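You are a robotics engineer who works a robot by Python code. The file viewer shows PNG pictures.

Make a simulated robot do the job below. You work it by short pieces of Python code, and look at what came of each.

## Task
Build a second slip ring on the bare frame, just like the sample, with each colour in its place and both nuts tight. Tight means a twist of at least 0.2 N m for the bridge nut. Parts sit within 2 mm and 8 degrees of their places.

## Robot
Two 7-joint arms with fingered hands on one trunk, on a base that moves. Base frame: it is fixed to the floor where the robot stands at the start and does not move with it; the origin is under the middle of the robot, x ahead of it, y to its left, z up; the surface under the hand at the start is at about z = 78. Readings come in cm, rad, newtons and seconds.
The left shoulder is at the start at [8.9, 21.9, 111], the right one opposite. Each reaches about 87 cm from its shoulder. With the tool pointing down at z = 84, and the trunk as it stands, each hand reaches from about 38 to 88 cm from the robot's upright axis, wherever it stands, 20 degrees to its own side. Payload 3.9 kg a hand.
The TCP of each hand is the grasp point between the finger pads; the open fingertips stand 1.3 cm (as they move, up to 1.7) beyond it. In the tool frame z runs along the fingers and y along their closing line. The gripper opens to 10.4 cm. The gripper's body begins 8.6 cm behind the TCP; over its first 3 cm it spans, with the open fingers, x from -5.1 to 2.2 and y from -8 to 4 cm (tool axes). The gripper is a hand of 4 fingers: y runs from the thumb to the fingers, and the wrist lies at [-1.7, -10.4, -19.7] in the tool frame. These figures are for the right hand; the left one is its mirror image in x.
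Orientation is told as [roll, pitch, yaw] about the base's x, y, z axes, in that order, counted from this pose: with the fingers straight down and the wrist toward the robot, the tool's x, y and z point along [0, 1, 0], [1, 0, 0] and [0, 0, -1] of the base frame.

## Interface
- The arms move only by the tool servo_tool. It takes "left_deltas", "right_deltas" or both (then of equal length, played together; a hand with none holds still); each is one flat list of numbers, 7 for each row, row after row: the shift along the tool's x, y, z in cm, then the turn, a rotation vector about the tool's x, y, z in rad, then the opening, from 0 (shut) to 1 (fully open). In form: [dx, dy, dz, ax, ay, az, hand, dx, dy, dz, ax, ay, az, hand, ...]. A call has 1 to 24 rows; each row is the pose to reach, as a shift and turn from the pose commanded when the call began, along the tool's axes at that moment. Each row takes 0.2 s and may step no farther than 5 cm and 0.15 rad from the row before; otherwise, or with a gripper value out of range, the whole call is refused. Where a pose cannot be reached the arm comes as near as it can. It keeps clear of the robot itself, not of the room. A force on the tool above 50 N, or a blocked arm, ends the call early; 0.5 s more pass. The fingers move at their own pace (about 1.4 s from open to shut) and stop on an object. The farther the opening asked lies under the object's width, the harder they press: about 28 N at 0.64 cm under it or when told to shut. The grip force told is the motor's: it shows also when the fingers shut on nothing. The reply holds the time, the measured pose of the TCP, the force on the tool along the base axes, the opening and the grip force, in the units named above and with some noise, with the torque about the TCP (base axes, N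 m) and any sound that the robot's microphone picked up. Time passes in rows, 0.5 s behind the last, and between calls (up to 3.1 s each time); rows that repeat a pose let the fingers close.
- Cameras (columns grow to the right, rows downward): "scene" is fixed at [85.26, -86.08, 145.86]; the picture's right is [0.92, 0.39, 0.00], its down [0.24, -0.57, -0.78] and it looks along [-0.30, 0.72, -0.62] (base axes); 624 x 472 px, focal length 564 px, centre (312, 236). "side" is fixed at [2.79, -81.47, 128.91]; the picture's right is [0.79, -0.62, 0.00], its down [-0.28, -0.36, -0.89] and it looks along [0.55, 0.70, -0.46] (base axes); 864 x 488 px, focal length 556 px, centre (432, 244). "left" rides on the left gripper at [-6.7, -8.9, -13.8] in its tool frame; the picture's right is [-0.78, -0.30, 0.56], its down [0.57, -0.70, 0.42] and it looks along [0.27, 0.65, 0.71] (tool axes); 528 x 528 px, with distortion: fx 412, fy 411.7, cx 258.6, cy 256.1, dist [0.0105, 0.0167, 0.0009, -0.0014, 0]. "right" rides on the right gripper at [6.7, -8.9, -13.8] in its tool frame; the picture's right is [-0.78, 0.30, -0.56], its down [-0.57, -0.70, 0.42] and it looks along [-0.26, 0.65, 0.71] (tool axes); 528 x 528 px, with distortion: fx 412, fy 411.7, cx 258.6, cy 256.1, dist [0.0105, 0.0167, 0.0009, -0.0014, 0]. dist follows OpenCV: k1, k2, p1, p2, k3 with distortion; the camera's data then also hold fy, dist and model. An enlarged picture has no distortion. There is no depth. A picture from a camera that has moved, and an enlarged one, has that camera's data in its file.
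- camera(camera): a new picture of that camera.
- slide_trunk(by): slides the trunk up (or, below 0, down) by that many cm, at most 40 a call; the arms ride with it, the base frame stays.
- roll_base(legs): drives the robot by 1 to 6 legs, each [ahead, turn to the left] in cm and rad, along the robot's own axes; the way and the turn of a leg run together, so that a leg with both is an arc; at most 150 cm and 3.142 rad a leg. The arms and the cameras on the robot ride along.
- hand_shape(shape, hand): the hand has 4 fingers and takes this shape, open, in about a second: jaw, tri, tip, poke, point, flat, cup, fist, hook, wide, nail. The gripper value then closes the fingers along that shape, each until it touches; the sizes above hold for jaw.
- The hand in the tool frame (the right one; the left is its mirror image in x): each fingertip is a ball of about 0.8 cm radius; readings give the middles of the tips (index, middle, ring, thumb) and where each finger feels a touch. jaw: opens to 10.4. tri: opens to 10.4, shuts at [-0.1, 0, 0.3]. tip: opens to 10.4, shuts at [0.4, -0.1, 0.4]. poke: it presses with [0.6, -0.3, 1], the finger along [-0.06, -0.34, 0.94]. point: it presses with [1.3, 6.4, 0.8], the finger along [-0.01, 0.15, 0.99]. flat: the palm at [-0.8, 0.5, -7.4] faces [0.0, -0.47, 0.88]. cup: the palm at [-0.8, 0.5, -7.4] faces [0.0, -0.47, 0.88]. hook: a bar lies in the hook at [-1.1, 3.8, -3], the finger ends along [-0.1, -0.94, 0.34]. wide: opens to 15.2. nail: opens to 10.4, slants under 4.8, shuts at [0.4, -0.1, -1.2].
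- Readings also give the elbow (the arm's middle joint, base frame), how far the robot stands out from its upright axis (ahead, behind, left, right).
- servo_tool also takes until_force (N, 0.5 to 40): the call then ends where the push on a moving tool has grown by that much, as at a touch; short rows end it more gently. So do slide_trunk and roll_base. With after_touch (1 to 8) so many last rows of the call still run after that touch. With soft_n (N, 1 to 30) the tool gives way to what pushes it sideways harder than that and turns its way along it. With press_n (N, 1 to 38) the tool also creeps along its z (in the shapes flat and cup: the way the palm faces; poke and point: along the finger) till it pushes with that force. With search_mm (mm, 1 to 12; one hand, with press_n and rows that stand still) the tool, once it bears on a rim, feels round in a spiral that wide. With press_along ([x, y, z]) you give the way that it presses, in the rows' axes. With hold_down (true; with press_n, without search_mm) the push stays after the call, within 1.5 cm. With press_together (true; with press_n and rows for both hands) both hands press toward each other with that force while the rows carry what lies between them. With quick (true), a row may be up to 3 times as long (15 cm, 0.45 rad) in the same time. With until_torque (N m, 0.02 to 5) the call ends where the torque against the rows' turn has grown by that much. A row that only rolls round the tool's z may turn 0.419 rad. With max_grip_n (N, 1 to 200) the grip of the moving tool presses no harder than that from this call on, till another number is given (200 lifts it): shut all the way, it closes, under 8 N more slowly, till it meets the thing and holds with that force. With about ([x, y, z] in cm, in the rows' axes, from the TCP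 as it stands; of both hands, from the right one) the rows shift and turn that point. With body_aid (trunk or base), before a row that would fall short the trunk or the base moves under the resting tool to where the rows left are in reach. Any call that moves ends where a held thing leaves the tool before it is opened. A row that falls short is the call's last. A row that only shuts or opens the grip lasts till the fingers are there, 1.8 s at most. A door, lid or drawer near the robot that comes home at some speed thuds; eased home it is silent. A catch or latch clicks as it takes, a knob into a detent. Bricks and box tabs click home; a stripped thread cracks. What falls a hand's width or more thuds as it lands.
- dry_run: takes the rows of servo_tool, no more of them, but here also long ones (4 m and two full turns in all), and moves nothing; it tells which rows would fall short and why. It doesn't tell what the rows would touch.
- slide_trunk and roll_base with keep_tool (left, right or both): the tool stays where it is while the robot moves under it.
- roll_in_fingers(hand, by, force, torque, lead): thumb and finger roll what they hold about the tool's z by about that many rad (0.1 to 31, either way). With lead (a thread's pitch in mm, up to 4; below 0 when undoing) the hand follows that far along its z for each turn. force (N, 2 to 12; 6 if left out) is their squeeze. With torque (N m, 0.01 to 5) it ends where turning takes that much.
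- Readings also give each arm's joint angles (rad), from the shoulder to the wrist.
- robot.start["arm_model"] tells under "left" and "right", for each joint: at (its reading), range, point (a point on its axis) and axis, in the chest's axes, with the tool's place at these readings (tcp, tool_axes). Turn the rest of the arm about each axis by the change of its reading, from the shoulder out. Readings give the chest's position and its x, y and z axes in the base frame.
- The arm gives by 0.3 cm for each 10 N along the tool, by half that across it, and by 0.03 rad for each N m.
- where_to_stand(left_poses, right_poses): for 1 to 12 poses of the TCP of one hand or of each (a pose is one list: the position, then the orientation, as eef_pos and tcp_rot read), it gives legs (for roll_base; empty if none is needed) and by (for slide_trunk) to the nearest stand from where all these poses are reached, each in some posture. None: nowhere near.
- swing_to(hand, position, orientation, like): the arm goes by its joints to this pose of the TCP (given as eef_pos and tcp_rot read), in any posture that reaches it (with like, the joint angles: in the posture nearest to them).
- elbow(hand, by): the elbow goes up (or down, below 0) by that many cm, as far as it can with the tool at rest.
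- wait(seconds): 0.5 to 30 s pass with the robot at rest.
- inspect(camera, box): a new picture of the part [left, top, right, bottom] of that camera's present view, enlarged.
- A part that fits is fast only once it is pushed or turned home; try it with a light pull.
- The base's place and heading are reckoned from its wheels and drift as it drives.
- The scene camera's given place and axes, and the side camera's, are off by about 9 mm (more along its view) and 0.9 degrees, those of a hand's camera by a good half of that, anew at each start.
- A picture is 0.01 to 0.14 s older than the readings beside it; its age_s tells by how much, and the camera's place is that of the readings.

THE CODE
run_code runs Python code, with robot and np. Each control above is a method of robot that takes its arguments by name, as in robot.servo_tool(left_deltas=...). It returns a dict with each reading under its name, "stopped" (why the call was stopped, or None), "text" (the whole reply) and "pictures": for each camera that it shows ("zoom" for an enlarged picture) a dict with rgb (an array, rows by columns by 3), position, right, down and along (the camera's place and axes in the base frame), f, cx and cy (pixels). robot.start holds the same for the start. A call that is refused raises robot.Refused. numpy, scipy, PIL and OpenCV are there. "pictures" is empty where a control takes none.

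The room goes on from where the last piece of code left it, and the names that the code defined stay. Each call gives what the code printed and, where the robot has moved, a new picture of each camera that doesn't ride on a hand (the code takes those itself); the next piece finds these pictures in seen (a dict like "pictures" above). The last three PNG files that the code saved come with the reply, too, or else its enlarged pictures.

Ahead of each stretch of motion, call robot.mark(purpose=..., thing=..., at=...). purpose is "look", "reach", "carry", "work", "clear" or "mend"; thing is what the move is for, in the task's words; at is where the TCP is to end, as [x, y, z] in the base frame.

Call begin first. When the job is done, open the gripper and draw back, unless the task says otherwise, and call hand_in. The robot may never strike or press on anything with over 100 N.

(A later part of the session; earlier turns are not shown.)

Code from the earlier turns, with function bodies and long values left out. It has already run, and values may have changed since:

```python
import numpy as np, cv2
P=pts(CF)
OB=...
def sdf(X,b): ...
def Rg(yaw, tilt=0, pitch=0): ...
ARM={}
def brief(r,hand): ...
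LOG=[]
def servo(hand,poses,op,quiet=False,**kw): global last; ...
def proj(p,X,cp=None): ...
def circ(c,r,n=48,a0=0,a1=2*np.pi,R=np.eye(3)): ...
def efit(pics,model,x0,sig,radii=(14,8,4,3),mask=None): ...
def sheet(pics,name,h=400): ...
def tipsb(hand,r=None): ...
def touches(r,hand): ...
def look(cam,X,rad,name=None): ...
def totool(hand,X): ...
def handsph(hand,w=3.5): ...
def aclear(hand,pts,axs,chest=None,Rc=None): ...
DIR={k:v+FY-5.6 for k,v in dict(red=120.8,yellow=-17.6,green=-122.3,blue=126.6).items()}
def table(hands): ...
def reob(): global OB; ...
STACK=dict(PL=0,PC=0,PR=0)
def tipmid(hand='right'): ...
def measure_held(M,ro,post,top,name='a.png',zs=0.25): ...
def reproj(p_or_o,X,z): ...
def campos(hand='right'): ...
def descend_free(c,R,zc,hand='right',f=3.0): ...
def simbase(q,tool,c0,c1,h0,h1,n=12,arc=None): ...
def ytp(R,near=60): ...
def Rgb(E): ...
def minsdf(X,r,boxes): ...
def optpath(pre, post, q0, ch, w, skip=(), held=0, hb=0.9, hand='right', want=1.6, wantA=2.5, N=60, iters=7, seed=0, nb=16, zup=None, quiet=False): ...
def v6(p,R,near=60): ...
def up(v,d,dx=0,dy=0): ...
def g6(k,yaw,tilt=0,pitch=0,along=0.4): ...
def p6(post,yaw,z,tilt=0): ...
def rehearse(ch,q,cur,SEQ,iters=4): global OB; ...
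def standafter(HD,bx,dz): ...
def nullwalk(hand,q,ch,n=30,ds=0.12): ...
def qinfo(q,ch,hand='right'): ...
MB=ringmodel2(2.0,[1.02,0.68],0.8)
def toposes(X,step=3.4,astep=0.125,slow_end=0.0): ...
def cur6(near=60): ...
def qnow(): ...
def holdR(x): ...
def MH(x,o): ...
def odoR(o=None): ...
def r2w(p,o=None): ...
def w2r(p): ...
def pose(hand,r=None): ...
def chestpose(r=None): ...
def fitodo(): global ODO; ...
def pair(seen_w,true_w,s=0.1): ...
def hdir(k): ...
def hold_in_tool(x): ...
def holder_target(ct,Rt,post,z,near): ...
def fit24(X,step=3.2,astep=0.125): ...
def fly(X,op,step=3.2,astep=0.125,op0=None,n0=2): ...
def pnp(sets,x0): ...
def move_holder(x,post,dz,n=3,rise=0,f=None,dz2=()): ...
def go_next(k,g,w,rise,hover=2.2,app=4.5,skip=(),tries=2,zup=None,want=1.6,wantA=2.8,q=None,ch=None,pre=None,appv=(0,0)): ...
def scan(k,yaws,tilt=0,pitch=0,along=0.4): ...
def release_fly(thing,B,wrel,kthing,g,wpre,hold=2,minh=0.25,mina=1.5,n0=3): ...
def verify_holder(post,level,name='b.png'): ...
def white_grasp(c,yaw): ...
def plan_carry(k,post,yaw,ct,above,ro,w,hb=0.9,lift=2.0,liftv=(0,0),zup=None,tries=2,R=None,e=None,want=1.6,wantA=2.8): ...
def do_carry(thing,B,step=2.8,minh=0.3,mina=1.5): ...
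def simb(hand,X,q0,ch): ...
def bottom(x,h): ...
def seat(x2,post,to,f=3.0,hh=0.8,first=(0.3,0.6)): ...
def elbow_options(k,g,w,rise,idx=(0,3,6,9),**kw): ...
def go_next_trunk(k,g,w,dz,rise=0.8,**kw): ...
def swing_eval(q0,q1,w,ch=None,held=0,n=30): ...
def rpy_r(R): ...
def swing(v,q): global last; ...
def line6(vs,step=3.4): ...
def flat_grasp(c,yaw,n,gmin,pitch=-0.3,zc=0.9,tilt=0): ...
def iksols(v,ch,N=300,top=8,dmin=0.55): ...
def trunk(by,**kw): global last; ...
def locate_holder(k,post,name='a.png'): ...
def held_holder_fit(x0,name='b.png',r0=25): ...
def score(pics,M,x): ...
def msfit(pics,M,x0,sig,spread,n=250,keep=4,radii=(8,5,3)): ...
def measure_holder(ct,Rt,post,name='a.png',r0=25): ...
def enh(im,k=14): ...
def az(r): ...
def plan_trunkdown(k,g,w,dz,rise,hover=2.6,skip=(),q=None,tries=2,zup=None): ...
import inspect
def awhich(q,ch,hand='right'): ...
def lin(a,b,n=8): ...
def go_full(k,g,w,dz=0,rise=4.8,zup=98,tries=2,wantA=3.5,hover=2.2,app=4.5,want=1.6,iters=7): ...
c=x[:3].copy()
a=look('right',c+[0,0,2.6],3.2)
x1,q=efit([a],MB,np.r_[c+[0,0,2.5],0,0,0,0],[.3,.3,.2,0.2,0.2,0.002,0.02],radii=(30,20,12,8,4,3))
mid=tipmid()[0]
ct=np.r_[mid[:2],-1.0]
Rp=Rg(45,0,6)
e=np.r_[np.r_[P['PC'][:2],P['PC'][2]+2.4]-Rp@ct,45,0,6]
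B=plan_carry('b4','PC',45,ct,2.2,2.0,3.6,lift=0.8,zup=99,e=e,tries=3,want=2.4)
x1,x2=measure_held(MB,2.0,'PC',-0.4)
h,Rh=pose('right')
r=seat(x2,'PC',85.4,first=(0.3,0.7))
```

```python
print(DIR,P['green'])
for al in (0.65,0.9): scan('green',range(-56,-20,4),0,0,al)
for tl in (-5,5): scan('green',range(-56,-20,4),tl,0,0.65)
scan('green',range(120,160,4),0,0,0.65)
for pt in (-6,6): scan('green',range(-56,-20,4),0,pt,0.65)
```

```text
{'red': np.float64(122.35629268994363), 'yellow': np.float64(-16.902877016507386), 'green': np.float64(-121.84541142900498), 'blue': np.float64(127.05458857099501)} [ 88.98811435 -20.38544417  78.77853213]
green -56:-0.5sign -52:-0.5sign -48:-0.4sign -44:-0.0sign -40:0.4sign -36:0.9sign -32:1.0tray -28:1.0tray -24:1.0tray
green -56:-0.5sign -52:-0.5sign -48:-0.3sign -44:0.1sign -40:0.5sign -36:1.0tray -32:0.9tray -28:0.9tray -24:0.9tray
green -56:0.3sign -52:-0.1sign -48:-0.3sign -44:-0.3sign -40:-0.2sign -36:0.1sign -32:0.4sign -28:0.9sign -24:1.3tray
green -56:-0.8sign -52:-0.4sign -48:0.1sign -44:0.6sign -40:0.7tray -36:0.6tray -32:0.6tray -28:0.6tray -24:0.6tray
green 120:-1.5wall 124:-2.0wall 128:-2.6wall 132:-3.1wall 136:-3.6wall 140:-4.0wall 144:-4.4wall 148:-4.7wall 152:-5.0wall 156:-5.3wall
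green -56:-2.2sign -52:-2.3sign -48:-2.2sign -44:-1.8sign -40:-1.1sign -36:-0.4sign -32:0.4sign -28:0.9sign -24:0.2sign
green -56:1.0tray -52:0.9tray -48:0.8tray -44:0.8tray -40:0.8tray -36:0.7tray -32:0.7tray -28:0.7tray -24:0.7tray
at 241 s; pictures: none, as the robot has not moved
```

```python
def hall(p,R,w,skip):
    S=handsph('right',w);X=S[:,:3]@R.T+p;d={k:(sdf(X,b)-S[:,3]) for k,b in OB.items() if k not in skip};o=sorted(d,key=lambda k:d[k].min())[:3]
    return [(k,round(float(d[k].min()),1),S[d[k].argmin()].round(1).tolist()) for k in o]
for yaw,tl,pt in ((-34,0,0),(-36,1,1),(-38,2,1),(-38,0,2),(-40,2,2)):
    gg=g6('green',yaw,tl,pt,0.7);print(yaw,tl,pt,hall(gg[:3],Rg(*gg[3:]),3.2,('table','green')))
print(OB['tray'][0],OB['tray'][1])
res={}
for dz in (5,8):
    res[dz]=go_full('green',g6('green',-36,1,1,0.7),3.2,dz,zup=91,tries=2,wantA=2.8);print(res[dz]['hc'].round(1))
```

```text
-34 0 0 [('tray', 1.0, [-3.5, 1.8, -3.9, 1.2]), ('sign', 1.2, [-1.7, -10.4, -19.7, 4.1]), ('wall', 3.1, [1.2, 5.1, -4.4, 1.2])]
-36 1 1 [('tray', 0.9, [-3.5, 1.8, -3.9, 1.2]), ('sign', 1.4, [-1.7, -10.4, -19.7, 4.1]), ('wall', 3.2, [1.2, 5.1, -4.4, 1.2])]
-38 2 1 [('tray', 0.8, [-3.5, 1.8, -3.9, 1.2]), ('sign', 1.3, [-1.7, -10.4, -19.7, 4.1]), ('wall', 3.4, [1.2, 5.1, -4.4, 1.2])]
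-38 0 2 [('tray', 0.9, [-3.5, 1.8, -3.9, 1.2]), ('sign', 1.2, [-1.7, -10.4, -19.7, 4.1]), ('wall', 3.2, [1.2, 5.1, -4.4, 1.2])]
-40 2 2 [('tray', 0.8, [-3.5, 1.8, -3.9, 1.2]), ('sign', 1.3, [-1.7, -10.4, -19.7, 4.1]), ('wall', 3.4, [1.2, 5.1, -4.4, 1.2])]
[ 80.14274683 -38.40059149  78.80300321] [10.3 11.5  0.9]
5 [-36.   1.   1.] cost 235 hand 0.9 arm -1.0 [('sign', -1.0, 13), ('sample', 2.7, 13)] lim 0.16 err 0.0 zmax 104 [ 0.01  0.79 -0.03  1.18  0.21 -1.02  1.3 ]
[2.4 3.  4.6 6.  6.  6.  6.  6.  6.  6.  6.  6.  6.  6.  6.  6.  6.  5.8
 4.7 3.9 3.4 3.1 3.  3.1 3.1 3.2 2.8]
8 [-36.   1.   1.] cost 243 hand 0.9 arm -1.1 [('sign', -1.1, 13), ('sample', 2.7, 13)] lim 0.16 err 0.0 zmax 106 [ 0.06  0.72 -0.01  1.06  0.14 -0.94  1.28]
[4.7 6.  6.  6.  6.  6.  6.  6.  6.  6.  6.  6.  6.  6.  6.  6.  6.  5.6
 4.5 3.8 3.3 3.1 3.  3.  3.1 3.2 2.8]
at 241 s; pictures: none, as the robot has not moved
```

```python
c0,Rc=chestpose()
for dz in (5,):
  chq=(c0+[0,0,dz],Rc)
  for yaw,tl,pt in ((-36,1,1),(-32,0,0),(-38,3,2)):
    gg=g6('green',yaw,tl,pt,0.7);Q=simb('right',lin(res[dz]['X'][-1],gg)[None],res[dz]['Q'][-1],chq)[0][0,-1];print(dz,yaw,tl,pt)
    for i,q in nullwalk('right',Q,chq,n=22).items():
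        if i%3==0: print('  ',i,qinfo(q,chq),awhich(q,chq))
```

```text
5 -36 1 1
   -21 q [ 0.78  0.16  1.58  1.   -0.92 -0.73  0.29] elbow [ 51.   0. 106.] arm -4.1 lim 0.56 [('board', -4.1, 3), ('sign', -0.7, 12)]
   -18 q [ 0.64  0.16  1.33  1.03 -0.76 -0.82  0.4 ] elbow [ 49.  -2. 104.] arm -4.5 lim 0.56 [('board', -4.5, 3), ('sign', -1.2, 13)]
   -15 q [ 0.49  0.19  1.09  1.05 -0.6  -0.9   0.52] elbow [ 47.  -5. 102.] arm -3.7 lim 0.59 [('board', -3.7, 3), ('sign', -1.8, 13)]
   -12 q [ 0.36  0.25  0.85  1.07 -0.44 -0.96  0.66] elbow [ 46.  -8. 101.] arm -3.1 lim 0.65 [('board', -3.1, 5), ('sign', -2.3, 13)]
   -9 q [ 0.24  0.35  0.62  1.1  -0.28 -1.01  0.81] elbow [ 45. -12. 101.] arm -2.6 lim 0.75 [('sign', -2.6, 13), ('board', -0.5, 5)]
   -6 q [ 0.13  0.48  0.39  1.12 -0.11 -1.03  0.97] elbow [ 45. -16. 101.] arm -2.4 lim 0.88 [('sign', -2.4, 13), ('board', 3.1, 5)]
   -3 q [ 0.06  0.63  0.18  1.15  0.05 -1.04  1.13] elbow [ 45. -20. 103.] arm -1.8 lim 0.97 [('sign', -1.8, 13), ('sample', 2.9, 13)]
   0 q [ 0.01  0.79 -0.03  1.18  0.21 -1.02  1.3 ] elbow [ 46. -24. 106.] arm -1.0 lim 0.99 [('sign', -1.0, 13), ('sample', 2.7, 13)]
   3 q [-0.    0.96 -0.25  1.21  0.36 -0.97  1.47] elbow [ 47. -26. 109.] arm -0.2 lim 1.04 [('sign', -0.2, 13), ('sample', 2.6, 13)]
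   6 q [ 0.04  1.12 -0.49  1.24  0.48 -0.91  1.63] elbow [ 49. -27. 112.] arm 0.2 lim 1.10 [('sign', 0.2, 14), ('sample', 2.6, 13)]
   9 q [ 0.13  1.26 -0.74  1.27  0.58 -0.84  1.77] elbow [ 51. -27. 115.] arm 0.5 lim 1.17 [('sign', 0.5, 14), ('sample', 2.8, 13)]
   12 q [ 0.26  1.35 -1.02  1.29  0.65 -0.76  1.9 ] elbow [ 52. -27. 118.] arm 0.7 lim 1.10 [('sign', 0.7, 14), ('sample', 3.1, 13)]
   15 q [ 0.43  1.41 -1.3   1.3   0.7  -0.7   2.01] elbow [ 54. -26. 120.] arm 0.9 lim 0.99 [('sign', 0.9, 14), ('sample', 3.4, 13)]
   18 q [ 0.62  1.44 -1.58  1.31  0.73 -0.63  2.11] elbow [ 55. -25. 122.] arm 1.1 lim 0.89 [('sign', 1.1, 14), ('sample', 3.8, 13)]
   21 q [ 0.8   1.43 -1.86  1.31  0.75 -0.57  2.22] elbow [ 56. -23. 124.] arm 1.4 lim 0.71 [('sign', 1.4, 14), ('sample', 4.2, 13)]
5 -32 0 0
   -21 q [ 0.77  0.15  1.57  1.03 -0.86 -0.72  0.19] elbow [ 51.   0. 106.] arm -4.4 lim 0.55 [('board', -4.4, 3), ('sign', -0.8, 13)]
   -18 q [ 0.62  0.15  1.32  1.05 -0.71 -0.81  0.31] elbow [ 49.  -2. 104.] arm -4.3 lim 0.55 [('board', -4.3, 3), ('sign', -1.3, 13)]
   -15 q [ 0.47  0.18  1.07  1.07 -0.56 -0.88  0.45] elbow [ 47.  -5. 102.] arm -3.5 lim 0.58 [('board', -3.5, 3), ('sign', -1.9, 13)]
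   -12 q [ 0.34  0.25  0.83  1.09 -0.41 -0.94  0.59] elbow [ 45.  -9. 101.] arm -3.1 lim 0.65 [('board', -3.1, 5), ('sign', -2.4, 13)]
   -9 q [ 0.21  0.35  0.6   1.11 -0.25 -0.98  0.75] elbow [ 45. -13. 101.] arm -2.5 lim 0.76 [('sign', -2.5, 13), ('board', -0.1, 5)]
   -6 q [ 0.11  0.49  0.38  1.14 -0.09 -1.    0.91] elbow [ 44. -17. 101.] arm -2.1 lim 0.89 [('sign', -2.1, 13), ('sample', 3.1, 13)]
   -3 q [ 0.04  0.64  0.17  1.17  0.06 -1.    1.08] elbow [ 45. -21. 103.] arm -1.3 lim 1.01 [('sign', -1.3, 13), ('sample', 2.7, 13)]
   0 q [-0.01  0.81 -0.05  1.19  0.21 -0.98  1.26] elbow [ 46. -24. 106.] arm -0.5 lim 1.03 [('sign', -0.5, 13), ('sample', 2.5, 13)]
   3 q [-0.01  0.98 -0.27  1.22  0.35 -0.93  1.43] elbow [ 47. -26. 109.] arm 0.2 lim 1.07 [('sign', 0.2, 14), ('sample', 2.4, 13)]
   6 q [ 0.03  1.14 -0.5   1.25  0.46 -0.87  1.6 ] elbow [ 49. -28. 113.] arm 0.5 lim 1.14 [('sign', 0.5, 14), ('sample', 2.5, 13)]
   9 q [ 0.12  1.27 -0.76  1.27  0.55 -0.8   1.75] elbow [ 51. -28. 116.] arm 0.8 lim 1.21 [('sign', 0.8, 14), ('sample', 2.8, 13)]
   12 q [ 0.26  1.36 -1.03  1.29  0.61 -0.73  1.88] elbow [ 52. -27. 118.] arm 1.1 lim 1.12 [('sign', 1.1, 14), ('sample', 3.1, 13)]
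   15 q [ 0.43  1.42 -1.31  1.31  0.65 -0.67  2.  ] elbow [ 54. -26. 120.] arm 1.3 lim 1.01 [('sign', 1.3, 14), ('sample', 3.5, 13)]
   18 q [ 0.61  1.44 -1.59  1.31  0.67 -0.6   2.11] elbow [ 55. -25. 122.] arm 1.5 lim 0.90 [('sign', 1.5, 14), ('sample', 3.9, 13)]
   21 q [ 0.8   1.44 -1.87  1.31  0.67 -0.54  2.22] elbow [ 56. -24. 124.] arm 1.6 lim 0.69 [('sign', 1.6, 15), ('sample', 4.4, 13)]
5 -38 3 2
   -21 q [ 0.79  0.17  1.6   1.01 -0.9  -0.74  0.3 ] elbow [ 51.   0. 107.] arm -3.8 lim 0.57 [('board', -3.8, 3), ('sign', -0.5, 12)]
   -18 q [ 0.65  0.16  1.35  1.03 -0.74 -0.83  0.42] elbow [ 49.  -2. 104.] arm -4.6 lim 0.56 [('board', -4.6, 3), ('sign', -1.0, 13)]
   -15 q [ 0.5   0.19  1.11  1.05 -0.58 -0.91  0.54] elbow [ 47.  -5. 102.] arm -3.8 lim 0.59 [('board', -3.8, 3), ('sign', -1.5, 13)]
   -12 q [ 0.36  0.25  0.87  1.07 -0.42 -0.97  0.68] elbow [ 46.  -8. 101.] arm -3.1 lim 0.65 [('board', -3.1, 5), ('sign', -2.1, 13)]
   -9 q [ 0.24  0.35  0.64  1.1  -0.26 -1.01  0.83] elbow [ 45. -12. 101.] arm -2.4 lim 0.75 [('sign', -2.4, 13), ('board', -0.5, 5)]
   -6 q [ 0.14  0.47  0.41  1.13 -0.1  -1.04  0.99] elbow [ 45. -16. 101.] arm -2.3 lim 0.87 [('sign', -2.3, 13), ('board', 3.1, 5)]
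   -3 q [ 0.06  0.62  0.2   1.15  0.07 -1.04  1.15] elbow [ 45. -20. 103.] arm -1.7 lim 0.97 [('sign', -1.7, 13), ('sample', 3.1, 13)]
   0 q [ 0.01  0.79 -0.01  1.18  0.23 -1.01  1.32] elbow [ 46. -23. 105.] arm -0.9 lim 0.99 [('sign', -0.9, 13), ('sample', 2.8, 13)]
   3 q [-0.01  0.96 -0.23  1.21  0.37 -0.97  1.49] elbow [ 47. -26. 109.] arm -0.1 lim 1.04 [('sign', -0.1, 13), ('sample', 2.7, 13)]
   6 q [ 0.03  1.12 -0.46  1.24  0.5  -0.9   1.65] elbow [ 49. -27. 112.] arm 0.6 lim 1.10 [('sign', 0.6, 14), ('sample', 2.8, 13)]
   9 q [ 0.11  1.25 -0.72  1.27  0.6  -0.83  1.8 ] elbow [ 51. -28. 115.] arm 0.8 lim 1.18 [('sign', 0.8, 14), ('sample', 3.0, 13)]
   12 q [ 0.25  1.35 -0.99  1.29  0.67 -0.75  1.92] elbow [ 52. -27. 118.] arm 1.1 lim 1.08 [('sign', 1.1, 14), ('sample', 3.3, 13)]
   15 q [ 0.41  1.41 -1.27  1.3   0.72 -0.68  2.03] elbow [ 54. -26. 120.] arm 1.3 lim 0.97 [('sign', 1.3, 14), ('sample', 3.6, 13)]
   18 q [ 0.6   1.44 -1.55  1.31  0.74 -0.62  2.14] elbow [ 55. -25. 122.] arm 1.5 lim 0.86 [('sign', 1.5, 14), ('sample', 4.0, 13)]
   21 q [ 0.78  1.44 -1.83  1.31  0.76 -0.55  2.24] elbow [ 56. -24. 123.] arm 1.7 lim 0.73 [('sign', 1.7, 14), ('sample', 4.4, 13)]
at 241 s; pictures: none, as the robot has not moved
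```

```python
qs=res[5]['Q'][-1];Xs=res[5]['X'][-1];chq=(c0+[0,0,5],Rc)
for yaw in (-40,-34,-28):
  for tl,pt in ((0,0),(5,0.5),(9,1.2),(13,2)):
    gg=g6('green',yaw,tl,pt,0.6);Q=simb('right',lin(Xs,gg)[None],qs,chq)[0][0,-1];nw=nullwalk('right',Q,chq,n=14)
    print(yaw,tl,[(a,b) for a,b,_ in hall(gg[:3],Rg(*gg[3:]),3.2,('table','green'))[:2]],[awhich(nw[i],chq)[0][:2] for i in (0,4,8,12) if i in nw])
print(OB['tray'][2].round(3))
a=look('scene',np.r_[86,-24,79],8);
def boxpts(b):
    c,hw,R=b;t=np.linspace(-1,1,25);o=[]
    for s in(-1,1):
        o+=[c+R@(hw*[u,s,1]) for u in t]+[c+R@(hw*[s,u,1]) for u in t]
    return np.array(o)
X=boxpts(OB['tray']);a['ov']=(proj(a,X),np.zeros(len(X),bool))
b=look('side',np.r_[79,-9,90],9);X=np.r_[boxpts(OB['sign']),[OB['sign'][0]+OB['sign'][2]@(OB['sign'][1]*[0,-1,u]) for u in np.linspace(-1,1,20)]];b['ov']=(proj(b,X),np.zeros(len(X),bool))
c_=look('scene',np.r_[79,-9,90],9);c_['ov']=(proj(c_,X),np.zeros(len(X),bool))
sheet([a,b,c_],'a.png',420)
```

```text
-40 0 [('sign', 0.3), ('tray', 1.1)] [('sign', -1.4), ('sign', -1.1), ('sign', -0.7), ('sign', -0.4)]
-40 5 [('tray', 0.6), ('sign', 1.3)] [('sign', -0.4), ('sign', 0.2), ('sign', 0.6), ('sign', 1.0)]
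-40 9 [('tray', 0.3), ('sign', 2.3)] [('sign', 0.5), ('sign', 1.4), ('sign', 1.8), ('sign', 2.2)]
-40 13 [('tray', -0.1), ('sign', 2.6)] [('sign', 1.5), ('sample', 2.5), ('sample', 3.0), ('sign', 3.5)]
-34 0 [('tray', 1.0), ('sign', 1.1)] [('sign', -0.8), ('sign', -0.1), ('sign', 0.3), ('sign', 0.6)]
-34 5 [('tray', 0.6), ('sign', 2.3)] [('sign', 0.3), ('sign', 1.3), ('sign', 1.7), ('sign', 2.1)]
-34 9 [('tray', 0.2), ('sign', 2.2)] [('sign', 1.3), ('sign', 2.5), ('sign', 2.9), ('sign', 3.4)]
-34 13 [('tray', -0.1), ('sign', 1.8)] [('sign', 2.2), ('sample', 3.2), ('sample', 3.8), ('sign', 4.6)]
-28 0 [('tray', 1.0), ('sign', 2.0)] [('sign', -0.1), ('sign', 0.9), ('sign', 1.3), ('sign', 1.7)]
-28 5 [('tray', 0.6), ('sign', 1.7)] [('sign', 1.1), ('sign', 2.4), ('sign', 2.8), ('sign', 3.2)]
-28 9 [('tray', 0.2), ('sign', 1.3)] [('sign', 2.0), ('sign', 3.3), ('sample', 4.0), ('sign', 4.5)]
-28 13 [('tray', -0.1), ('sign', 1.2)] [('sign', 2.9), ('sample', 4.0), ('sample', 4.6), ('sample', 5.6)]
[[ 0.994 -0.107  0.   ]
 [ 0.107  0.994 -0.001]
 [-0.     0.001  1.   ]]
at 241 s; pictures: a.png
```

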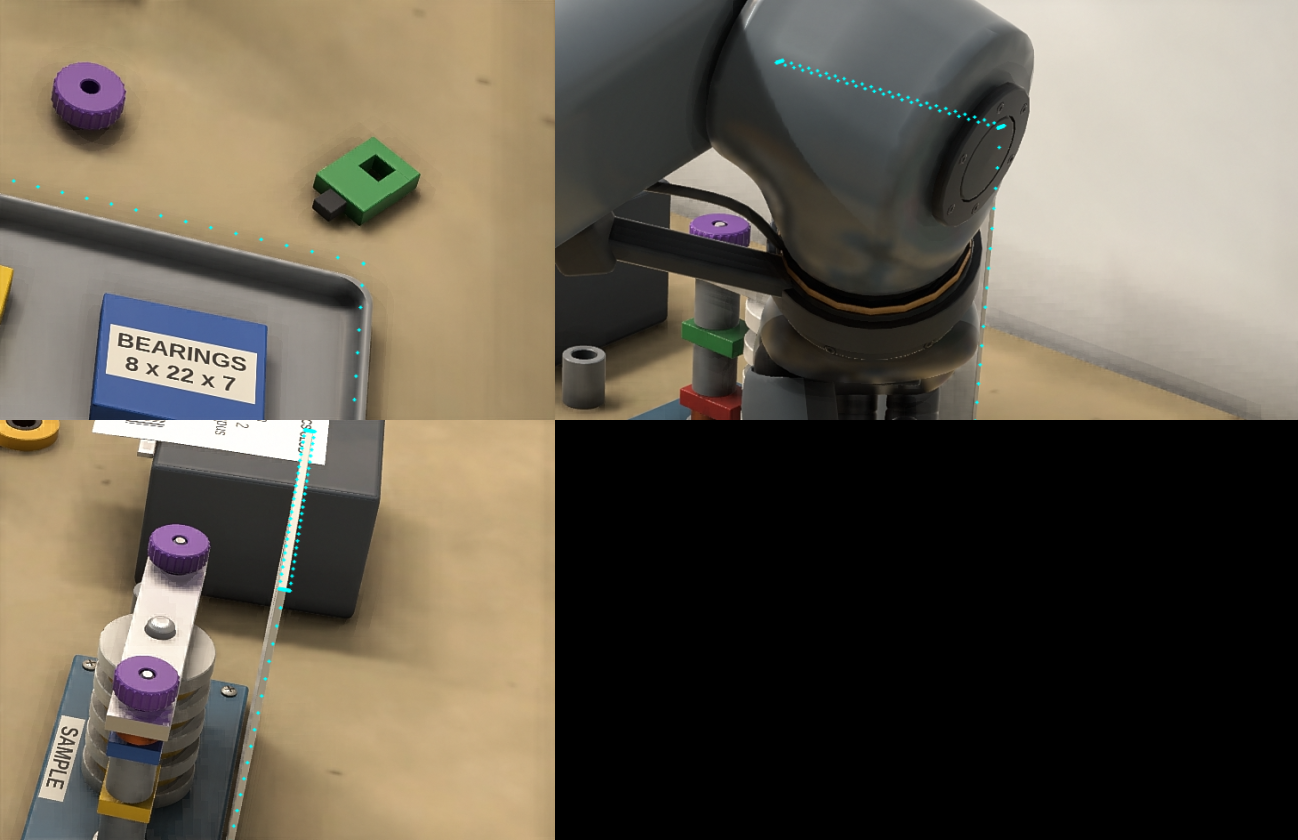

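```python
g=g6('green',-35,8,1.0,0.65);chq=(c0+[0,0,6],Rc)
Qg=simb('right',lin(Xs,g)[None],qs,chq)[0][0,-1];nw=nullwalk('right',Qg,chq,n=14)
c6=up(cur6(40),6);q0=qnow()
for i in (3,5,8):
    qh=simb('right',lin(g,up(g,3.0))[None],nw[i],chq)[0][0,-1];print(i,qinfo(nw[i],chq),awhich(nw[i],chq))
    try: print(swing_eval(q0,qh,4.0,ch=chq))
    except Exception as ex: print(ex)
```

```text
3 q [-0.06  0.94 -0.21  1.21  0.34 -0.82  1.51] elbow [ 46. -27. 109.] arm 1.9 lim 1.09 [('sign', 1.9, 13), ('sample', 2.6, 13)]
(array([ 3.0859222 ,  2.7590637 ,  1.8010961 ,  0.9581437 ,  0.54994416,
        0.30226842,  0.3426229 ,  1.1107696 ,  2.125014  ,  2.1482923 ,
        1.8160686 ,  1.7270296 ,  1.7872069 ,  1.8198696 ,  1.4037913 ,
        1.1218332 ,  1.006396  ,  0.69146955,  0.40517822,  0.19200292,
        0.05688014,  0.00468483,  0.0401844 ,  0.16799346, -0.66093683,
       -1.20692   , -0.85023516,  0.1810177 ,  1.3602048 ,  2.5858169 ],
      dtype=float32), array([15.95143284, 16.15468602, 15.53639346, 14.96715716, 14.45349019,
       13.96710128, 13.50404249, 13.06593573, 12.57036774, 12.17993703,
       11.91106514, 11.6907595 , 11.09547112, 10.51003514, 10.00789218,
        9.59766515,  9.28140428,  8.97638162,  8.7243809 ,  8.53258965,
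        7.70338627,  6.9201961 ,  6.18684037,  5.50904454,  4.8950718 ,
        4.35632234,  3.90767165,  3.38677311,  2.88245217,  2.48470422]), array([[ 58.62556535, -24.24556844,  90.62653192],
       [ 59.43903777, -23.69389018,  89.72338156],
       [ 60.25579928, -23.13304095,  88.84044788],
       [ 61.07637035, -22.5689799 ,  87.97927692],
       [ 61.90153064, -22.00762526,  87.14131585],
       [ 62.73231562, -21.45481148,  86.32797079],
       [ 63.5700073 , -20.9162487 ,  85.54066351],
       [ 64.41611884, -20.39748412,  84.78088563],
       [ 65.27237307, -19.90386509,  84.05024937],
       [ 66.14067495, -19.44050395,  83.35053379],
       [ 67.0230779 , -19.01224444,  82.68372566],
       [ 67.92174439, -18.62362997,  82.05205411],
       [ 68.83890098, -18.2788739 ,  81.4580183 ],
       [ 69.77678826, -17.98183214,  80.90440748],
       [ 70.73760634, -17.73597852,  80.3943129 ],
       [ 71.72345671, -17.54438328,  79.93113114],
       [ 72.73628127, -17.40969532,  79.51855859],
       [ 73.77779983, -17.33412849,  79.16057692],
       [ 74.84944708, -17.31945244,  78.8614296 ],
       [ 75.95231046, -17.36698843,  78.62558968],
       [ 77.0870704 , -17.47761029,  78.45771914],
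       [ 78.25394413, -17.6517508 ,  78.3626205 ],
       [ 79.4526347 , -17.88941348,  78.34518136],
       [ 80.68228636, -18.19018971,  78.41031279],
       [ 81.94144768, -18.55328095,  78.56288277],
       [ 83.22804342, -18.9775258 ,  78.80764578],
       [ 84.53935602, -19.46143125,  79.14916999],
       [ 85.87201747, -20.0032077 ,  79.59176345],
       [ 87.22201197, -20.60080686,  80.13940071],
       [ 88.58468941, -21.25196195,  80.79565149]]))
5 q [-0.05  1.05 -0.36  1.22  0.41 -0.78  1.63] elbow [ 47. -28. 112.] arm 2.2 lim 1.11 [('sign', 2.2, 14), ('sample', 2.7, 13)]
(array([ 3.0859222 ,  2.6660993 ,  1.7132021 ,  0.87544096,  0.5291499 ,
        0.3806956 ,  0.9531244 ,  1.8500994 ,  1.8456616 ,  0.8033288 ,
       -0.13060243, -0.53536576, -0.5751446 , -0.6144489 , -0.5640758 ,
       -0.42944232, -0.62899697, -1.0185179 , -1.0682856 , -0.65805876,
       -0.6138476 , -0.665032  , -0.6145164 , -0.4556814 , -0.7548895 ,
       -1.5822052 , -1.1993629 , -0.06291313,  1.2159861 ,  2.5858169 ],
      dtype=float32), array([15.95143284, 15.99712275, 15.22600324, 14.51110975, 13.85553852,
       13.2385025 , 12.69926901, 12.16452522, 11.72087696, 11.37475152,
       11.1304458 , 10.91612568, 10.75153822, 10.22896823,  9.76702926,
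        9.39274721,  9.10156392,  8.86368786,  8.47560986,  7.65870126,
        6.88706053,  6.16224402,  5.48833336,  4.87301161,  4.3287267 ,
        3.87365939,  3.53188909,  3.33182103,  3.26920331,  3.03705157]), array([[ 58.62556535, -24.24556844,  90.62653192],
       [ 59.46284774, -23.42463032,  89.68702361],
       [ 60.29129409, -22.60310109,  88.77169652],
       [ 61.11185684, -21.78891798,  87.88106909],
       [ 61.92597718, -20.98991134,  87.01558571],
       [ 62.73556918, -20.21374675,  86.17570797],
       [ 63.54299475, -19.46787057,  85.36200339],
       [ 64.3510292 , -18.75945838,  84.57522991],
       [ 65.16281763, -18.09536589,  83.81641446],
       [ 65.98182201, -17.48208219,  83.08692422],
       [ 66.81175932, -16.9256852 ,  82.38852908],
       [ 67.6565309 , -16.43179961,  81.723454  ],
       [ 68.52014369, -16.00555758,  81.0944201 ],
       [ 69.40662419, -15.65156273,  80.50467339],
       [ 70.31992598, -15.37385807,  79.95800033],
       [ 71.26383241, -15.1758986 ,  79.45872942],
       [ 72.24185587, -15.06052925,  79.01171842],
       [ 73.25713563, -15.02996901,  78.62232698],
       [ 74.31233623, -15.08580176,  78.29637475],
       [ 75.40954873, -15.22897448,  78.04008526],
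       [ 76.55019711, -15.45980308,  77.86001646],
       [ 77.73495214, -15.77798616,  77.76297876],
       [ 78.96365507, -16.18262652,  77.75594206],
       [ 80.23525321, -16.67226044,  77.8459333 ],
       [ 81.54774937, -17.24489387,  78.03992664],
       [ 82.89816674, -17.89804528,  78.34472825],
       [ 84.28253049, -18.62879396,  78.76685816],
       [ 85.69586692, -19.4338329 ,  79.31243167],
       [ 87.13222064, -20.30952509,  79.98704265],
       [ 88.58468951, -21.2519619 ,  80.79565146]]))
8 q [ 0.02  1.2  -0.61  1.24  0.49 -0.71  1.81] elbow [ 49. -28. 115.] arm 2.5 lim 1.17 [('sign', 2.5, 14), ('sample', 3.1, 13)]
(array([ 3.0859222 ,  2.5421216 ,  1.5827242 ,  1.1171631 ,  1.106881  ,
        0.52873266,  0.8736783 ,  1.6971198 ,  1.2224765 ,  0.25025922,
       -0.52593046, -1.4584699 , -2.3766289 , -2.467403  , -3.132864  ,
       -2.7262166 , -2.9105623 , -2.6586854 , -2.5115368 , -2.2808867 ,
       -2.478577  , -2.4151795 , -2.4952312 , -1.7379673 , -1.2297254 ,
       -1.7771758 , -1.4235691 , -0.2622046 ,  1.0032436 ,  2.5858169 ],
      dtype=float32), array([15.95143284, 15.71733701, 14.67424693, 13.70013855, 12.78518408,
       11.94364707, 11.21631863, 10.52186905,  9.94000138,  9.49428878,
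        9.19116955,  8.95391311,  8.78604584,  8.74903967,  8.83549609,
        8.9462468 ,  8.1139158 ,  7.25610889,  6.45770365,  5.71691166,
        5.03561752,  4.42135051,  3.88945801,  3.4649212 ,  3.18249729,
        3.08314927,  2.94789812,  2.92529027,  3.18573628,  3.75273565]), array([[ 58.62556535, -24.24556844,  90.62653192],
       [ 59.53602363, -22.95262388,  89.62379416],
       [ 60.40801313, -21.67037993,  88.65439196],
       [ 61.24361821, -20.41126382,  87.71640314],
       [ 62.04597743, -19.18741344,  86.80786636],
       [ 62.81923157, -18.01057786,  85.92695458],
       [ 63.56845293, -16.89202627,  85.07214291],
       [ 64.29955642, -15.84246423,  84.24236758],
       [ 65.01919286, -14.87195643,  83.4371728 ],
       [ 65.73462506, -13.98985522,  82.6568426 ],
       [ 66.45358723, -13.20473471,  81.90251483],
       [ 67.18412892, -12.52433061,  81.17627457],
       [ 67.93444481, -11.95548628,  80.48122465],
       [ 68.71269247, -11.50410584,  79.82153096],
       [ 69.5268006 , -11.17511528,  79.20244083],
       [ 70.38427089, -10.97243285,  78.63027298],
       [ 71.29197727, -10.8989497 ,  78.1123783 ],
       [ 72.25596679, -10.95652205,  77.65707095],
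       [ 73.28126669, -11.14597555,  77.27353052],
       [ 74.3717025 , -11.46712257,  76.97167605],
       [ 75.52973216, -11.91879242,  76.76201406],
       [ 76.75630085, -12.4988746 ,  76.65546314],
       [ 78.05072113, -13.2043742 ,  76.66315855],
       [ 79.41058221, -14.03147855,  76.7962409 ],
       [ 80.83169183, -14.97563369,  77.06563354],
       [ 82.30805305, -16.03162883,  77.4818137 ],
       [ 83.83187759, -17.19368692,  78.05458284],
       [ 85.39363618, -18.45555888,  78.79284159],
       [ 86.98214543, -19.81061939,  79.70437474],
       [ 88.58468962, -21.25196181,  80.79565151]]))
at 241 s; pictures: none, as the robot has not moved
```

```python
t=OB['tray'];TRAY=(t[0]+[0,-0.45,-0.15],t[1],t[2])
_reobA=reob
def reob():
    TF=_reobA();OB['tray']=TRAY;return TF
TF=reob();res={}
g=g6('green',-34,9,1.2,0.65);print(hall(g[:3],Rg(*g[3:]),3.2,('table','green')))
for dz in (5,8):
    res[dz]=go_full('green',g,3.2,dz,zup=90,tries=2,wantA=2.8);print(res[dz]['hc'].round(1));print(res[dz]['X'].round(0)[::3])
    # placing posture
    chq=(c0+[0,0,dz],Rc);e=p6('PL',4,90.8,9);Q,_,_,ER,_=simb('right',np.r_[lin(g,up(g,8),4),lin(up(g,8),e,16),lin(e,up(e,-4.5),3)][None],res[dz]['Q'][-1],chq);print('place',qinfo(Q[0,-4],chq),qinfo(Q[0,-1],chq),ER.max().round(2))
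```

```text
[('tray', 0.5, [-3.5, 1.8, -3.9, 1.2]), ('sign', 2.2, [7.0, -9.6, -14.6, 1.9]), ('wall', 3.4, [1.2, 5.1, -4.4, 1.2])]
5 [-34.   9.   1.] cost 127 hand 0.5 arm 1.0 [('sign', 1.0, 13), ('sample', 2.8, 13)] lim 0.17 err 0.0 zmax 104 [-0.05  0.72  0.11  1.22  0.22 -0.89  1.22]
[2.4 3.  4.3 6.  6.  6.  6.  6.  6.  6.  6.  6.  6.  6.  6.  6.  6.  5.7
 4.7 3.9 3.5 3.3 3.3 3.3 3.3 2.3]
[[ 59. -24.  90.  45.  -1.   7.]
 [ 59. -24.  94.  45.   0.   7.]
 [ 63. -24.  98.  40.   3.   7.]
 [ 69. -23. 102.  27.   6.   6.]
 [ 76. -22. 104.   9.   7.   4.]
 [ 82. -20. 103.  -9.   8.   3.]
 [ 87. -19.  98. -24.   8.   2.]
 [ 88. -20.  90. -32.   8.   1.]
 [ 89. -21.  82. -34.   9.   1.]]
place q [-1.02  0.19  0.46  2.49  0.6  -0.95  0.28] elbow [ 13. -27. 110.] arm 10.6 lim 0.02 q [-0.91  0.04  0.45  2.38  0.55 -0.95  0.11] elbow [ 13. -23. 106.] arm 8.0 lim 0.13 0.07
8 [-34.   9.   1.] cost 134 hand 0.5 arm 0.7 [('sign', 0.7, 13), ('sample', 2.9, 13)] lim 0.17 err 0.0 zmax 104 [ 0.01  0.64  0.15  1.1   0.14 -0.82  1.17]
[4.7 6.  6.  6.  6.  6.  6.  6.  6.  6.  6.  6.  6.  6.  6.  6.  6.  6.
 5.7 4.8 4.1 3.7 3.5 3.4 3.3 3.3 2.3]
[[ 59. -24.  93.  45.  -1.   7.]
 [ 59. -24.  96.  44.  -0.   7.]
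 [ 63. -24. 100.  37.   2.   7.]
 [ 69. -23. 103.  24.   5.   6.]
 [ 75. -21. 104.   7.   6.   5.]
 [ 81. -19. 103. -11.   7.   4.]
 [ 85. -18.  98. -25.   7.   2.]
 [ 88. -19.  91. -32.   8.   2.]
 [ 89. -21.  84. -34.   9.   1.]]
place q [-1.04  0.25  0.38  2.41  0.55 -0.83  0.33] elbow [ 13. -28. 114.] arm 10.7 lim 0.10 q [-0.92  0.08  0.39  2.3   0.53 -0.85  0.14] elbow [ 13. -24. 110.] arm 8.9 lim 0.22 0.06
at 241 s; pictures: none, as the robot has not moved
```

```python
src=inspect.getsource(optpath).replace("zup=None,quiet=False):","zup=None,quiet=False,mu0=None):").replace("best=None\n    for it in range(iters):","best=None\n    if mu0 is not None: mu=mu+np.array(mu0,float);sg=sg*0.7\n    for it in range(iters):")
assert 'mu0 is not None' in src
_optsrc=src;exec(src)
def go_full(k,g,w,dz=0,rise=4.8,zup=98,tries=2,wantA=3.5,hover=2.2,app=4.5,want=1.6,iters=7,mu0=None,appv=(0,0)):
    c,Rc=chestpose();ch=(c+[0,0,dz],Rc);c6=up(cur6(g[3]),dz);pre=[c6,up(c6,max(rise-dz,0.8))];best=None
    for sd in range(tries):
        r1=optpath(pre,[up(g,app,*appv),up(g,hover),up(g,hover/2),g],qnow(),ch,w,skip=(k,),iters=iters,N=50,seed=sd,zup=zup,want=want,wantA=wantA,quiet=True,mu0=mu0)
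        if best is None or r1['cost']<best['cost']: best=r1
    Q=best['Q'][-1];print(dz,g[3:].round(0),'cost %.0f'%best['cost'],'hand',best['hc'][best['nA']:].min().round(1),'arm',best['ac'].min().round(1),awhich(Q,ch),'lim %.2f err %.1f zmax %.0f'%(best['lim'],best['err'],best['X'][:,2].max()),Q.round(2))
    for key in('X','Q','hc','ac'): best[key]=best[key][:-2]
    return best
for dz in (6,9):
    res[dz]=go_full('green',g,3.2,dz,zup=90,tries=2,wantA=2.8,mu0=[0,0,2,-7,0,-10,2,2,-9,0,-25,4],appv=(0,-0.7),iters=8);print(res[dz]['hc'].round(1));print(res[dz]['ac'].round(1));print(res[dz]['X'].round(0)[::3])
```

```text
6 [-34.   9.   1.] cost 139 hand 0.5 arm 0.5 [('sign', 0.5, 13), ('sample', 2.9, 13)] lim 0.18 err 0.0 zmax 101 [-0.    0.62  0.21  1.17  0.14 -0.88  1.13]
[3.2 3.7 4.8 6.  6.  6.  6.  6.  6.  6.  6.  6.  6.  6.  6.  6.  6.  6.
 5.9 5.  4.4 4.  3.7 3.5 3.5 3.4 2.3]
[6.  6.  6.  6.  6.  6.  6.  6.  6.  6.  6.  6.  6.  6.  6.  6.  6.  6.
 6.  6.  6.  6.  6.  5.9 4.3 2.9 1.1]
[[ 59. -24.  91.  45.  -1.   7.]
 [ 60. -25.  94.  44.  -0.   7.]
 [ 63. -25.  97.  38.   3.   7.]
 [ 69. -25.  99.  24.   6.   6.]
 [ 75. -23. 101.   5.   9.   5.]
 [ 81. -21. 100. -14.  10.   4.]
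 [ 86. -20.  96. -28.  10.   2.]
 [ 88. -21.  90. -34.  10.   2.]
 [ 89. -22.  84. -34.   9.   1.]]
9 [-34.   9.   1.] cost 144 hand 0.5 arm 0.4 [('sign', 0.4, 13), ('sample', 3.0, 13)] lim 0.18 err 0.0 zmax 101 [ 0.05  0.57  0.24  1.04  0.08 -0.8   1.1 ]
[6.  6.  6.  6.  6.  6.  6.  6.  6.  6.  6.  6.  6.  6.  6.  6.  6.  5.9
 5.  4.3 3.8 3.5 3.4 3.4 3.4 3.4 2.3]
[6.  6.  6.  6.  6.  6.  6.  6.  6.  6.  6.  6.  6.  6.  6.  6.  6.  6.
 6.  6.  6.  6.  6.  6.  4.1 2.8 1. ]
[[ 59. -24.  94.  45.  -1.   7.]
 [ 60. -24.  96.  43.  -0.   7.]
 [ 64. -25.  99.  34.   3.   7.]
 [ 70. -24. 101.  17.   6.   6.]
 [ 77. -22. 101.  -2.   7.   5.]
 [ 83. -21. 100. -19.   8.   4.]
 [ 87. -20.  96. -31.   9.   2.]
 [ 88. -21.  90. -35.   9.   2.]
 [ 89. -22.  84. -34.   9.   1.]]
at 241 s; pictures: none, as the robot has not moved
```

```python
from scipy.interpolate import CubicSpline
def spl(Wp,n=None):
    Wp=np.array(Wp,float);s=np.r_[0,np.cumsum(np.linalg.norm(np.diff(Wp,axis=0)*[1,1,1,.25,.3,.3],axis=1))];n=n or int(s[-1]/1.8)+2
    return CubicSpline(s,Wp,bc_type='natural')(np.linspace(0,s[-1],n))
def evalpath(X,q0,ch,w,skip=(),held=0,hb=0.9,nA=2,pr=True):
    Q,PT,AX,ER,RR=simb('right',X[None],np.array(q0,float),ch);S=handsph('right',w)
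    if held: S=np.r_[S,np.c_[circ([0.45,-0.1,-1.1+hb-0.5],max(held-0.45,0.1),10)[0],np.full(10,0.5)]]
    hc=minsdf(np.einsum('mij,kj->mki',RR[0],S[:,:3])+X[:,None,:3],S[:,3],[v for k,v in OB.items() if k not in skip and k!='table']);ac=aclear('right',PT[0],AX[0],*ch)
    lim=np.minimum(Q[0]-ARM['right']['lo'],ARM['right']['hi']-Q[0]).min()
    if pr: print('hc',hc.round(1),'\nac',np.minimum(ac,9).round(1),'\nlim %.2f err %.2f'%(lim,ER.max()),qinfo(Q[0,-1],ch))
    return dict(X=X,Q=Q[0],hc=hc,ac=ac,lim=lim,err=ER.max(),nA=nA,nB=2)
for dz in (6,):
    chq=(c0+[0,0,dz],Rc);c6=up(cur6(40),dz)
    X=spl([c6,[62,-25,91.6,38,1,6.5],[70,-26.5,91.5,17,4,5],[79,-26,90,-12,7,3],[85.5,-24,87,-29,9,1.6],up(g,4.8,-0.3,-0.9),up(g,2.2)]);X=np.r_[X,[up(g,1.1),g]]
    nw=nullwalk('right',qnow(),chq,n=20)
    for i in (0,4,8,12):
        if i in nw: print(dz,i,qinfo(nw[i],chq));evalpath(X,nw[i],chq,3.2,('green',))
```

```text
6 0 q [-0.87  0.36  0.73  2.31  1.11 -1.29 -0.59] elbow [ 19. -30. 109.] arm 16.0 lim 0.20
hc [3.2 3.7 3.9 4.4 4.9 5.5 6.  6.  6.  6.  6.  6.  6.  6.  6.  6.  6.  6.
 6.  6.  5.6 4.7 3.8 2.9 2.3 1.6 0.5] 
ac [ 9.   9.   9.   9.   9.   9.   9.   9.   9.   9.   9.   9.   9.   9.
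  9.   9.   9.   9.   9.   8.6  7.4  5.9  4.   2.2  0.6 -0.  -0.4] 
lim 0.21 err 0.00 q [ 0.09  0.45  0.45  1.15 -0.   -0.9   0.91] elbow [ 43. -17. 102.] arm -0.4 lim 0.86
6 4 q [-1.1   0.61  0.66  2.31  1.24 -1.01 -0.48] elbow [ 20. -36. 117.] arm 16.8 lim 0.05
hc [3.2 3.7 3.9 4.4 4.9 5.5 6.  6.  6.  6.  6.  6.  6.  6.  6.  6.  6.  6.
 6.  6.  5.6 4.7 3.8 2.9 2.3 1.6 0.5] 
ac [ 9.   9.   9.   9.   9.   9.   9.   9.   9.   9.   9.   9.   9.   9.
  9.   9.   9.   9.   9.   9.   7.9  5.9  4.   2.2  0.8  0.2 -0.1] 
lim 0.17 err 0.08 q [ 0.05  0.51  0.36  1.16  0.05 -0.9   0.99] elbow [ 43. -19. 102.] arm -0.1 lim 0.92
at 241 s; pictures: none, as the robot has not moved
```

```python
dz=6;chq=(c0+[0,0,dz],Rc);c6=up(cur6(40),dz)
Qg=simb('right',lin(Xs,g)[None],qs,chq)[0][0,-1];nw=nullwalk('right',Qg,chq,n=14)
for mid6 in ([72,-27,93,8,5,4],[77,-28,92,-5,6,3.5],[80,-28,91,-14,7,3]):
    X=spl([c6,[62,-25,92,38,1,6.5],mid6]);E=evalpath(X,qnow(),chq,3.2,pr=False)
    for i in (4,7):
        for hv in (2.6,4.0):
            qh=simb('right',lin(g,up(g,hv))[None],nw[i],chq)[0][0,-1];hc,ac,xx=swing_eval(E['Q'][-1],qh,3.2,ch=chq,n=14)
            print(mid6[:3],i,hv,'hand',hc.min().round(1),'arm',ac.min().round(1),'zmin',xx[:,2].min().round(1),'final',awhich(nw[i],chq)[0],'dq',np.abs(qh-E['Q'][-1]).max().round(2))
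print(xx.round(1),hc.round(1))
```

```text
[72, -27, 93] 4 2.6 hand 0.9 arm 3.0 zmin 80.4 final ('sign', 2.5, 14) dq 1.49
[72, -27, 93] 4 4.0 hand 2.0 arm 3.6 zmin 81.7 final ('sign', 2.5, 14) dq 1.49
[72, -27, 93] 7 2.6 hand -0.4 arm 3.2 zmin 80.0 final ('sign', 2.9, 14) dq 1.68
[72, -27, 93] 7 4.0 hand -0.4 arm 4.1 zmin 81.4 final ('sign', 2.9, 14) dq 1.68
[77, -28, 92] 4 2.6 hand 1.7 arm 3.0 zmin 80.4 final ('sign', 2.5, 14) dq 1.28
[77, -28, 92] 4 4.0 hand 2.7 arm 3.6 zmin 81.8 final ('sign', 2.5, 14) dq 1.28
[77, -28, 92] 7 2.6 hand 1.2 arm 3.2 zmin 80.4 final ('sign', 2.9, 14) dq 1.47
[77, -28, 92] 7 4.0 hand 1.3 arm 3.9 zmin 81.8 final ('sign', 2.9, 14) dq 1.47
[80, -28, 91] 4 2.6 hand 2.1 arm 2.9 zmin 80.4 final ('sign', 2.5, 14) dq 1.13
[80, -28, 91] 4 4.0 hand 3.0 arm 3.6 zmin 81.8 final ('sign', 2.5, 14) dq 1.12
[80, -28, 91] 7 2.6 hand 1.9 arm 3.1 zmin 80.4 final ('sign', 2.9, 14) dq 1.32
[80, -28, 91] 7 4.0 hand 2.8 arm 3.8 zmin 81.8 final ('sign', 2.9, 14) dq 1.32
[[ 80.  -28.   91. ]
 [ 81.7 -25.4  90.6]
 [ 83.2 -23.   90.1]
 [ 84.3 -20.9  89.5]
 [ 85.2 -19.   88.8]
 [ 85.9 -17.6  88. ]
 [ 86.5 -16.5  87.1]
 [ 86.9 -15.8  86.1]
 [ 87.2 -15.6  85.1]
 [ 87.5 -15.9  84.2]
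 [ 87.8 -16.5  83.4]
 [ 88.  -17.7  82.7]
 [ 88.3 -19.2  82.1]
 [ 88.6 -21.2  81.8]] [6.  6.  6.  6.  4.6 3.6 3.  2.9 3.1 2.8 2.8 2.9 2.8 3. ]
at 241 s; pictures: none, as the robot has not moved
```

```python
h,Rh=pose('right');robot.mark(purpose='clear',thing='brass ring',at=[float(v) for v in w2r(h+[0,0,6])])
servo('right',[(h,Rh)]*2,5.0/10.4,quiet=True)
r=trunk(6)
c6=cur6(40);X=spl([c6,[62,-25,91.6,38,1,6.5],[70,-26.5,91.5,17,4,5],[79,-26,90,-12,7,3],[85.5,-24,87,-29,9,1.6],up(g,4.6,-0.3,-0.8)])
E=evalpath(X,qnow(),chestpose(),4.0,('green',));assert E['hc'].min()>2 and E['ac'].min()>1.8
robot.mark(purpose='reach',thing='green holder',at=[float(v) for v in w2r(g[:3])])
r=fly(X,3.2/10.4,op0=5.0/10.4,n0=2);print(qinfo(qnow(),chestpose()))
r=robot.elbow(hand='right',by=8);last=r;LOG.append(r['text']);brief(r,'right');print(qinfo(qnow(),chestpose()),awhich(qnow(),chestpose()),cur6(-30).round(2))
x=locate_holder('green','PC')
```

```text
t 244.2 stop None pos [58.09, -25.0, 90.47] rot [-0.8  7.7 44.4] F [-0.5, 0.0, 0.0] T [0.03, 0.01, 0.04] open 5.03 grip 0.0 tips [0.98, 3.17, -0.96] [-0.07, -3.33, -1.06] elb [18.69, -30.26, 109.04] q [-0.86, 0.356, 0.733, 2.307, 1.101, -1.307, -0.588] chest [11.18, 3.79, 126.88]
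hc [3.  3.5 3.8 4.2 4.8 5.3 5.9 6.  6.  6.  6.  6.  6.  6.  6.  6.  6.  6.
 6.  6.  5.9 5.1 4.  3.3] 
ac [9.  9.  9.  9.  9.  9.  9.  9.  9.  9.  9.  9.  9.  9.  9.  9.  9.  9.
 9.  8.9 7.7 6.7 4.9 3. ] 
lim 0.21 err 0.00 q [ 0.05  0.46  0.49  1.32  0.04 -1.04  0.86] elbow [ 43. -18. 102.] arm 3.0 lim 0.86
t 247.7 stop None pos [87.85, -23.0, 82.44] rot [  9.1   1.4 -34.5] F [-0.6, -0.1, 1.3] T [0.01, -0.02, 0.05] open 3.22 grip 0.0 tips [0.9, 2.36, -1.19] [0.0, -2.42, -1.25] elb [42.19, -18.48, 101.69] q [0.052, 0.463, 0.496, 1.312, 0.038, -1.04, 0.862] chest [11.2, 3.79, 126.88]
[] gap 3.26 miss [ 0.12  0.04  0.05 -0.13  0.05  0.19]
q [ 0.05  0.46  0.5   1.31  0.04 -1.04  0.86] elbow [ 43. -18. 102.] arm 3.0 lim 0.86
t 248.9 stop None pos [87.7, -23.04, 82.41] rot [  9.1   1.3 -34.5] F [-0.1, 0.0, -0.8] T [0.02, 0.0, 0.01] open 3.22 grip 0.0 tips [0.9, 2.36, -1.19] [0.0, -2.42, -1.25] elb [43.79, -29.14, 109.94] q [-0.157, 0.948, -0.03, 1.368, 0.391, -0.915, 1.393] chest [11.22, 3.66, 126.92]
q [-0.16  0.95 -0.03  1.37  0.39 -0.92  1.39] elbow [ 44. -29. 110.] arm 4.0 lim 0.99 [('sign', 4.0, 13), ('sample', 7.5, 13)] [ 88.27 -22.04  82.41 -34.11   9.05   1.28]
green [ 89.02 -20.44  78.8 ] -121.2 [0.62] was [ 88.99 -20.39  78.78] -121.8
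at 249 s; pictures: scene, side, a.png
```

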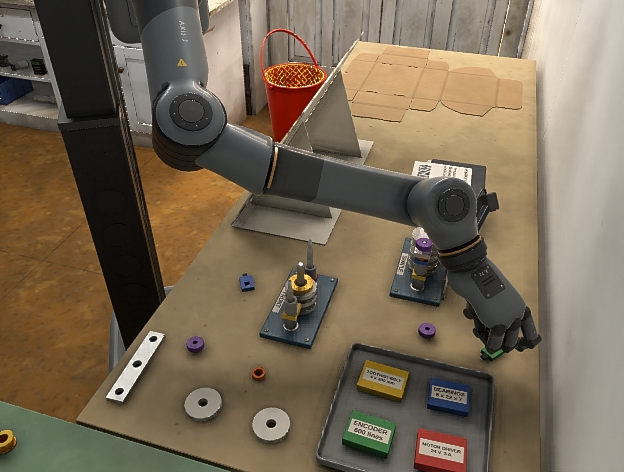

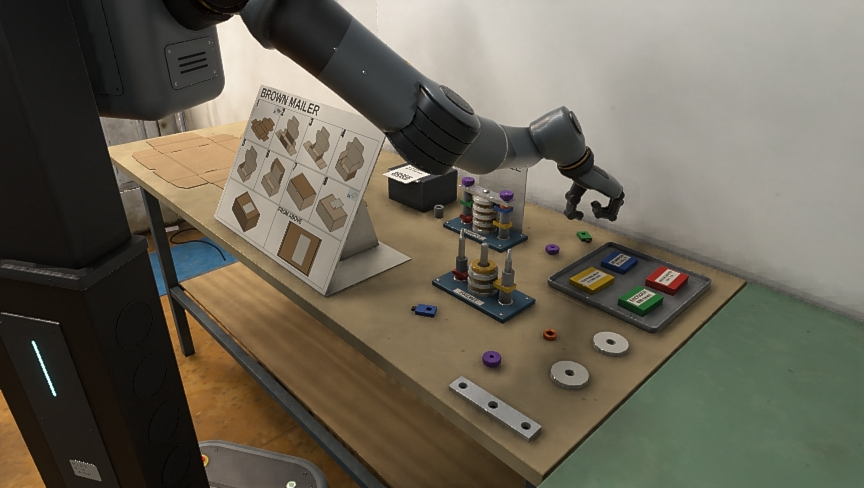

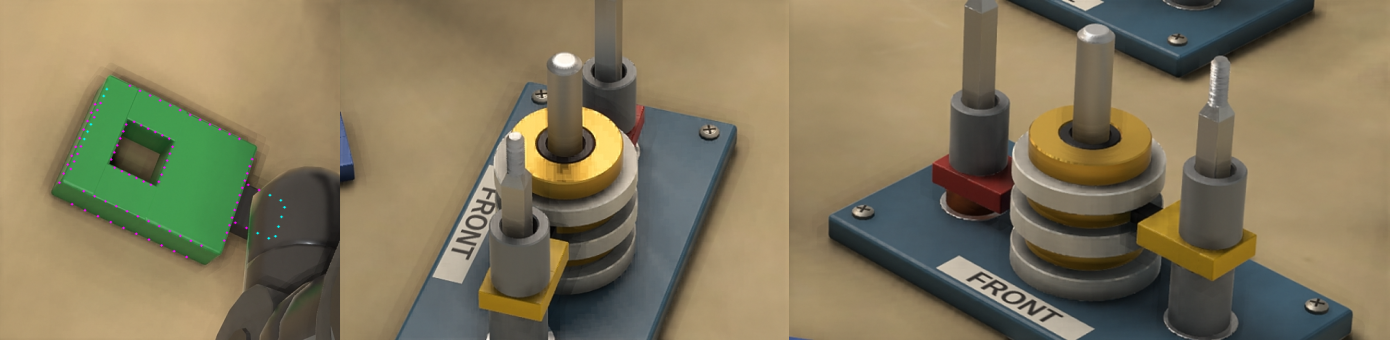

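```python
P['green'][:2]=x[:2];DIR['green']=np.degrees(x[5]);TF=reob()
for yaw,tl,pt in ((-34,9,1.2),(-37,8,1.0),(-37,9,1.0),(-39,9,1.0),(-36,7,0.7)):
    gg=g6('green',yaw,tl,pt,0.65);E=evalpath(lin(cur6(-30),gg,5),qnow(),chestpose(),3.2,('green',),pr=False);print(yaw,tl,E['hc'].round(1),E['ac'].round(1),awhich(E['Q'][-1],chestpose()))
t=tipsb('right');print(t.round(2),t[0,2]-t[3,2])
```

```text
-34 9 [3.3 2.6 2.2 1.6 0.5] [4.  3.2 2.6 2.2 1.9] [('sign', 1.9, 13), ('sample', 2.8, 13)]
-37 8 [3.3 2.7 2.4 1.6 0.6] [4.  3.1 2.3 1.7 1.3] [('sign', 1.3, 13), ('sample', 2.5, 13)]
-37 9 [3.3 2.7 2.4 1.6 0.6] [4.  3.1 2.4 1.9 1.6] [('sign', 1.6, 13), ('sample', 2.5, 13)]
-39 9 [3.3 2.8 2.5 1.6 0.6] [4.  3.1 2.3 1.7 1.3] [('sign', 1.3, 13), ('sample', 2.3, 13)]
-36 7 [3.3 2.7 2.4 1.7 0.7] [4.  3.1 2.2 1.6 1.2] [('sign', 1.2, 13), ('sample', 2.5, 13)]
[[ 90.64 -22.79  83.67]
 [ 87.13 -23.5   86.78]
 [ 85.64 -24.85  87.27]
 [ 86.17 -20.86  83.7 ]] -0.022814992209376328
at 249 s; pictures: none, as the robot has not moved
```

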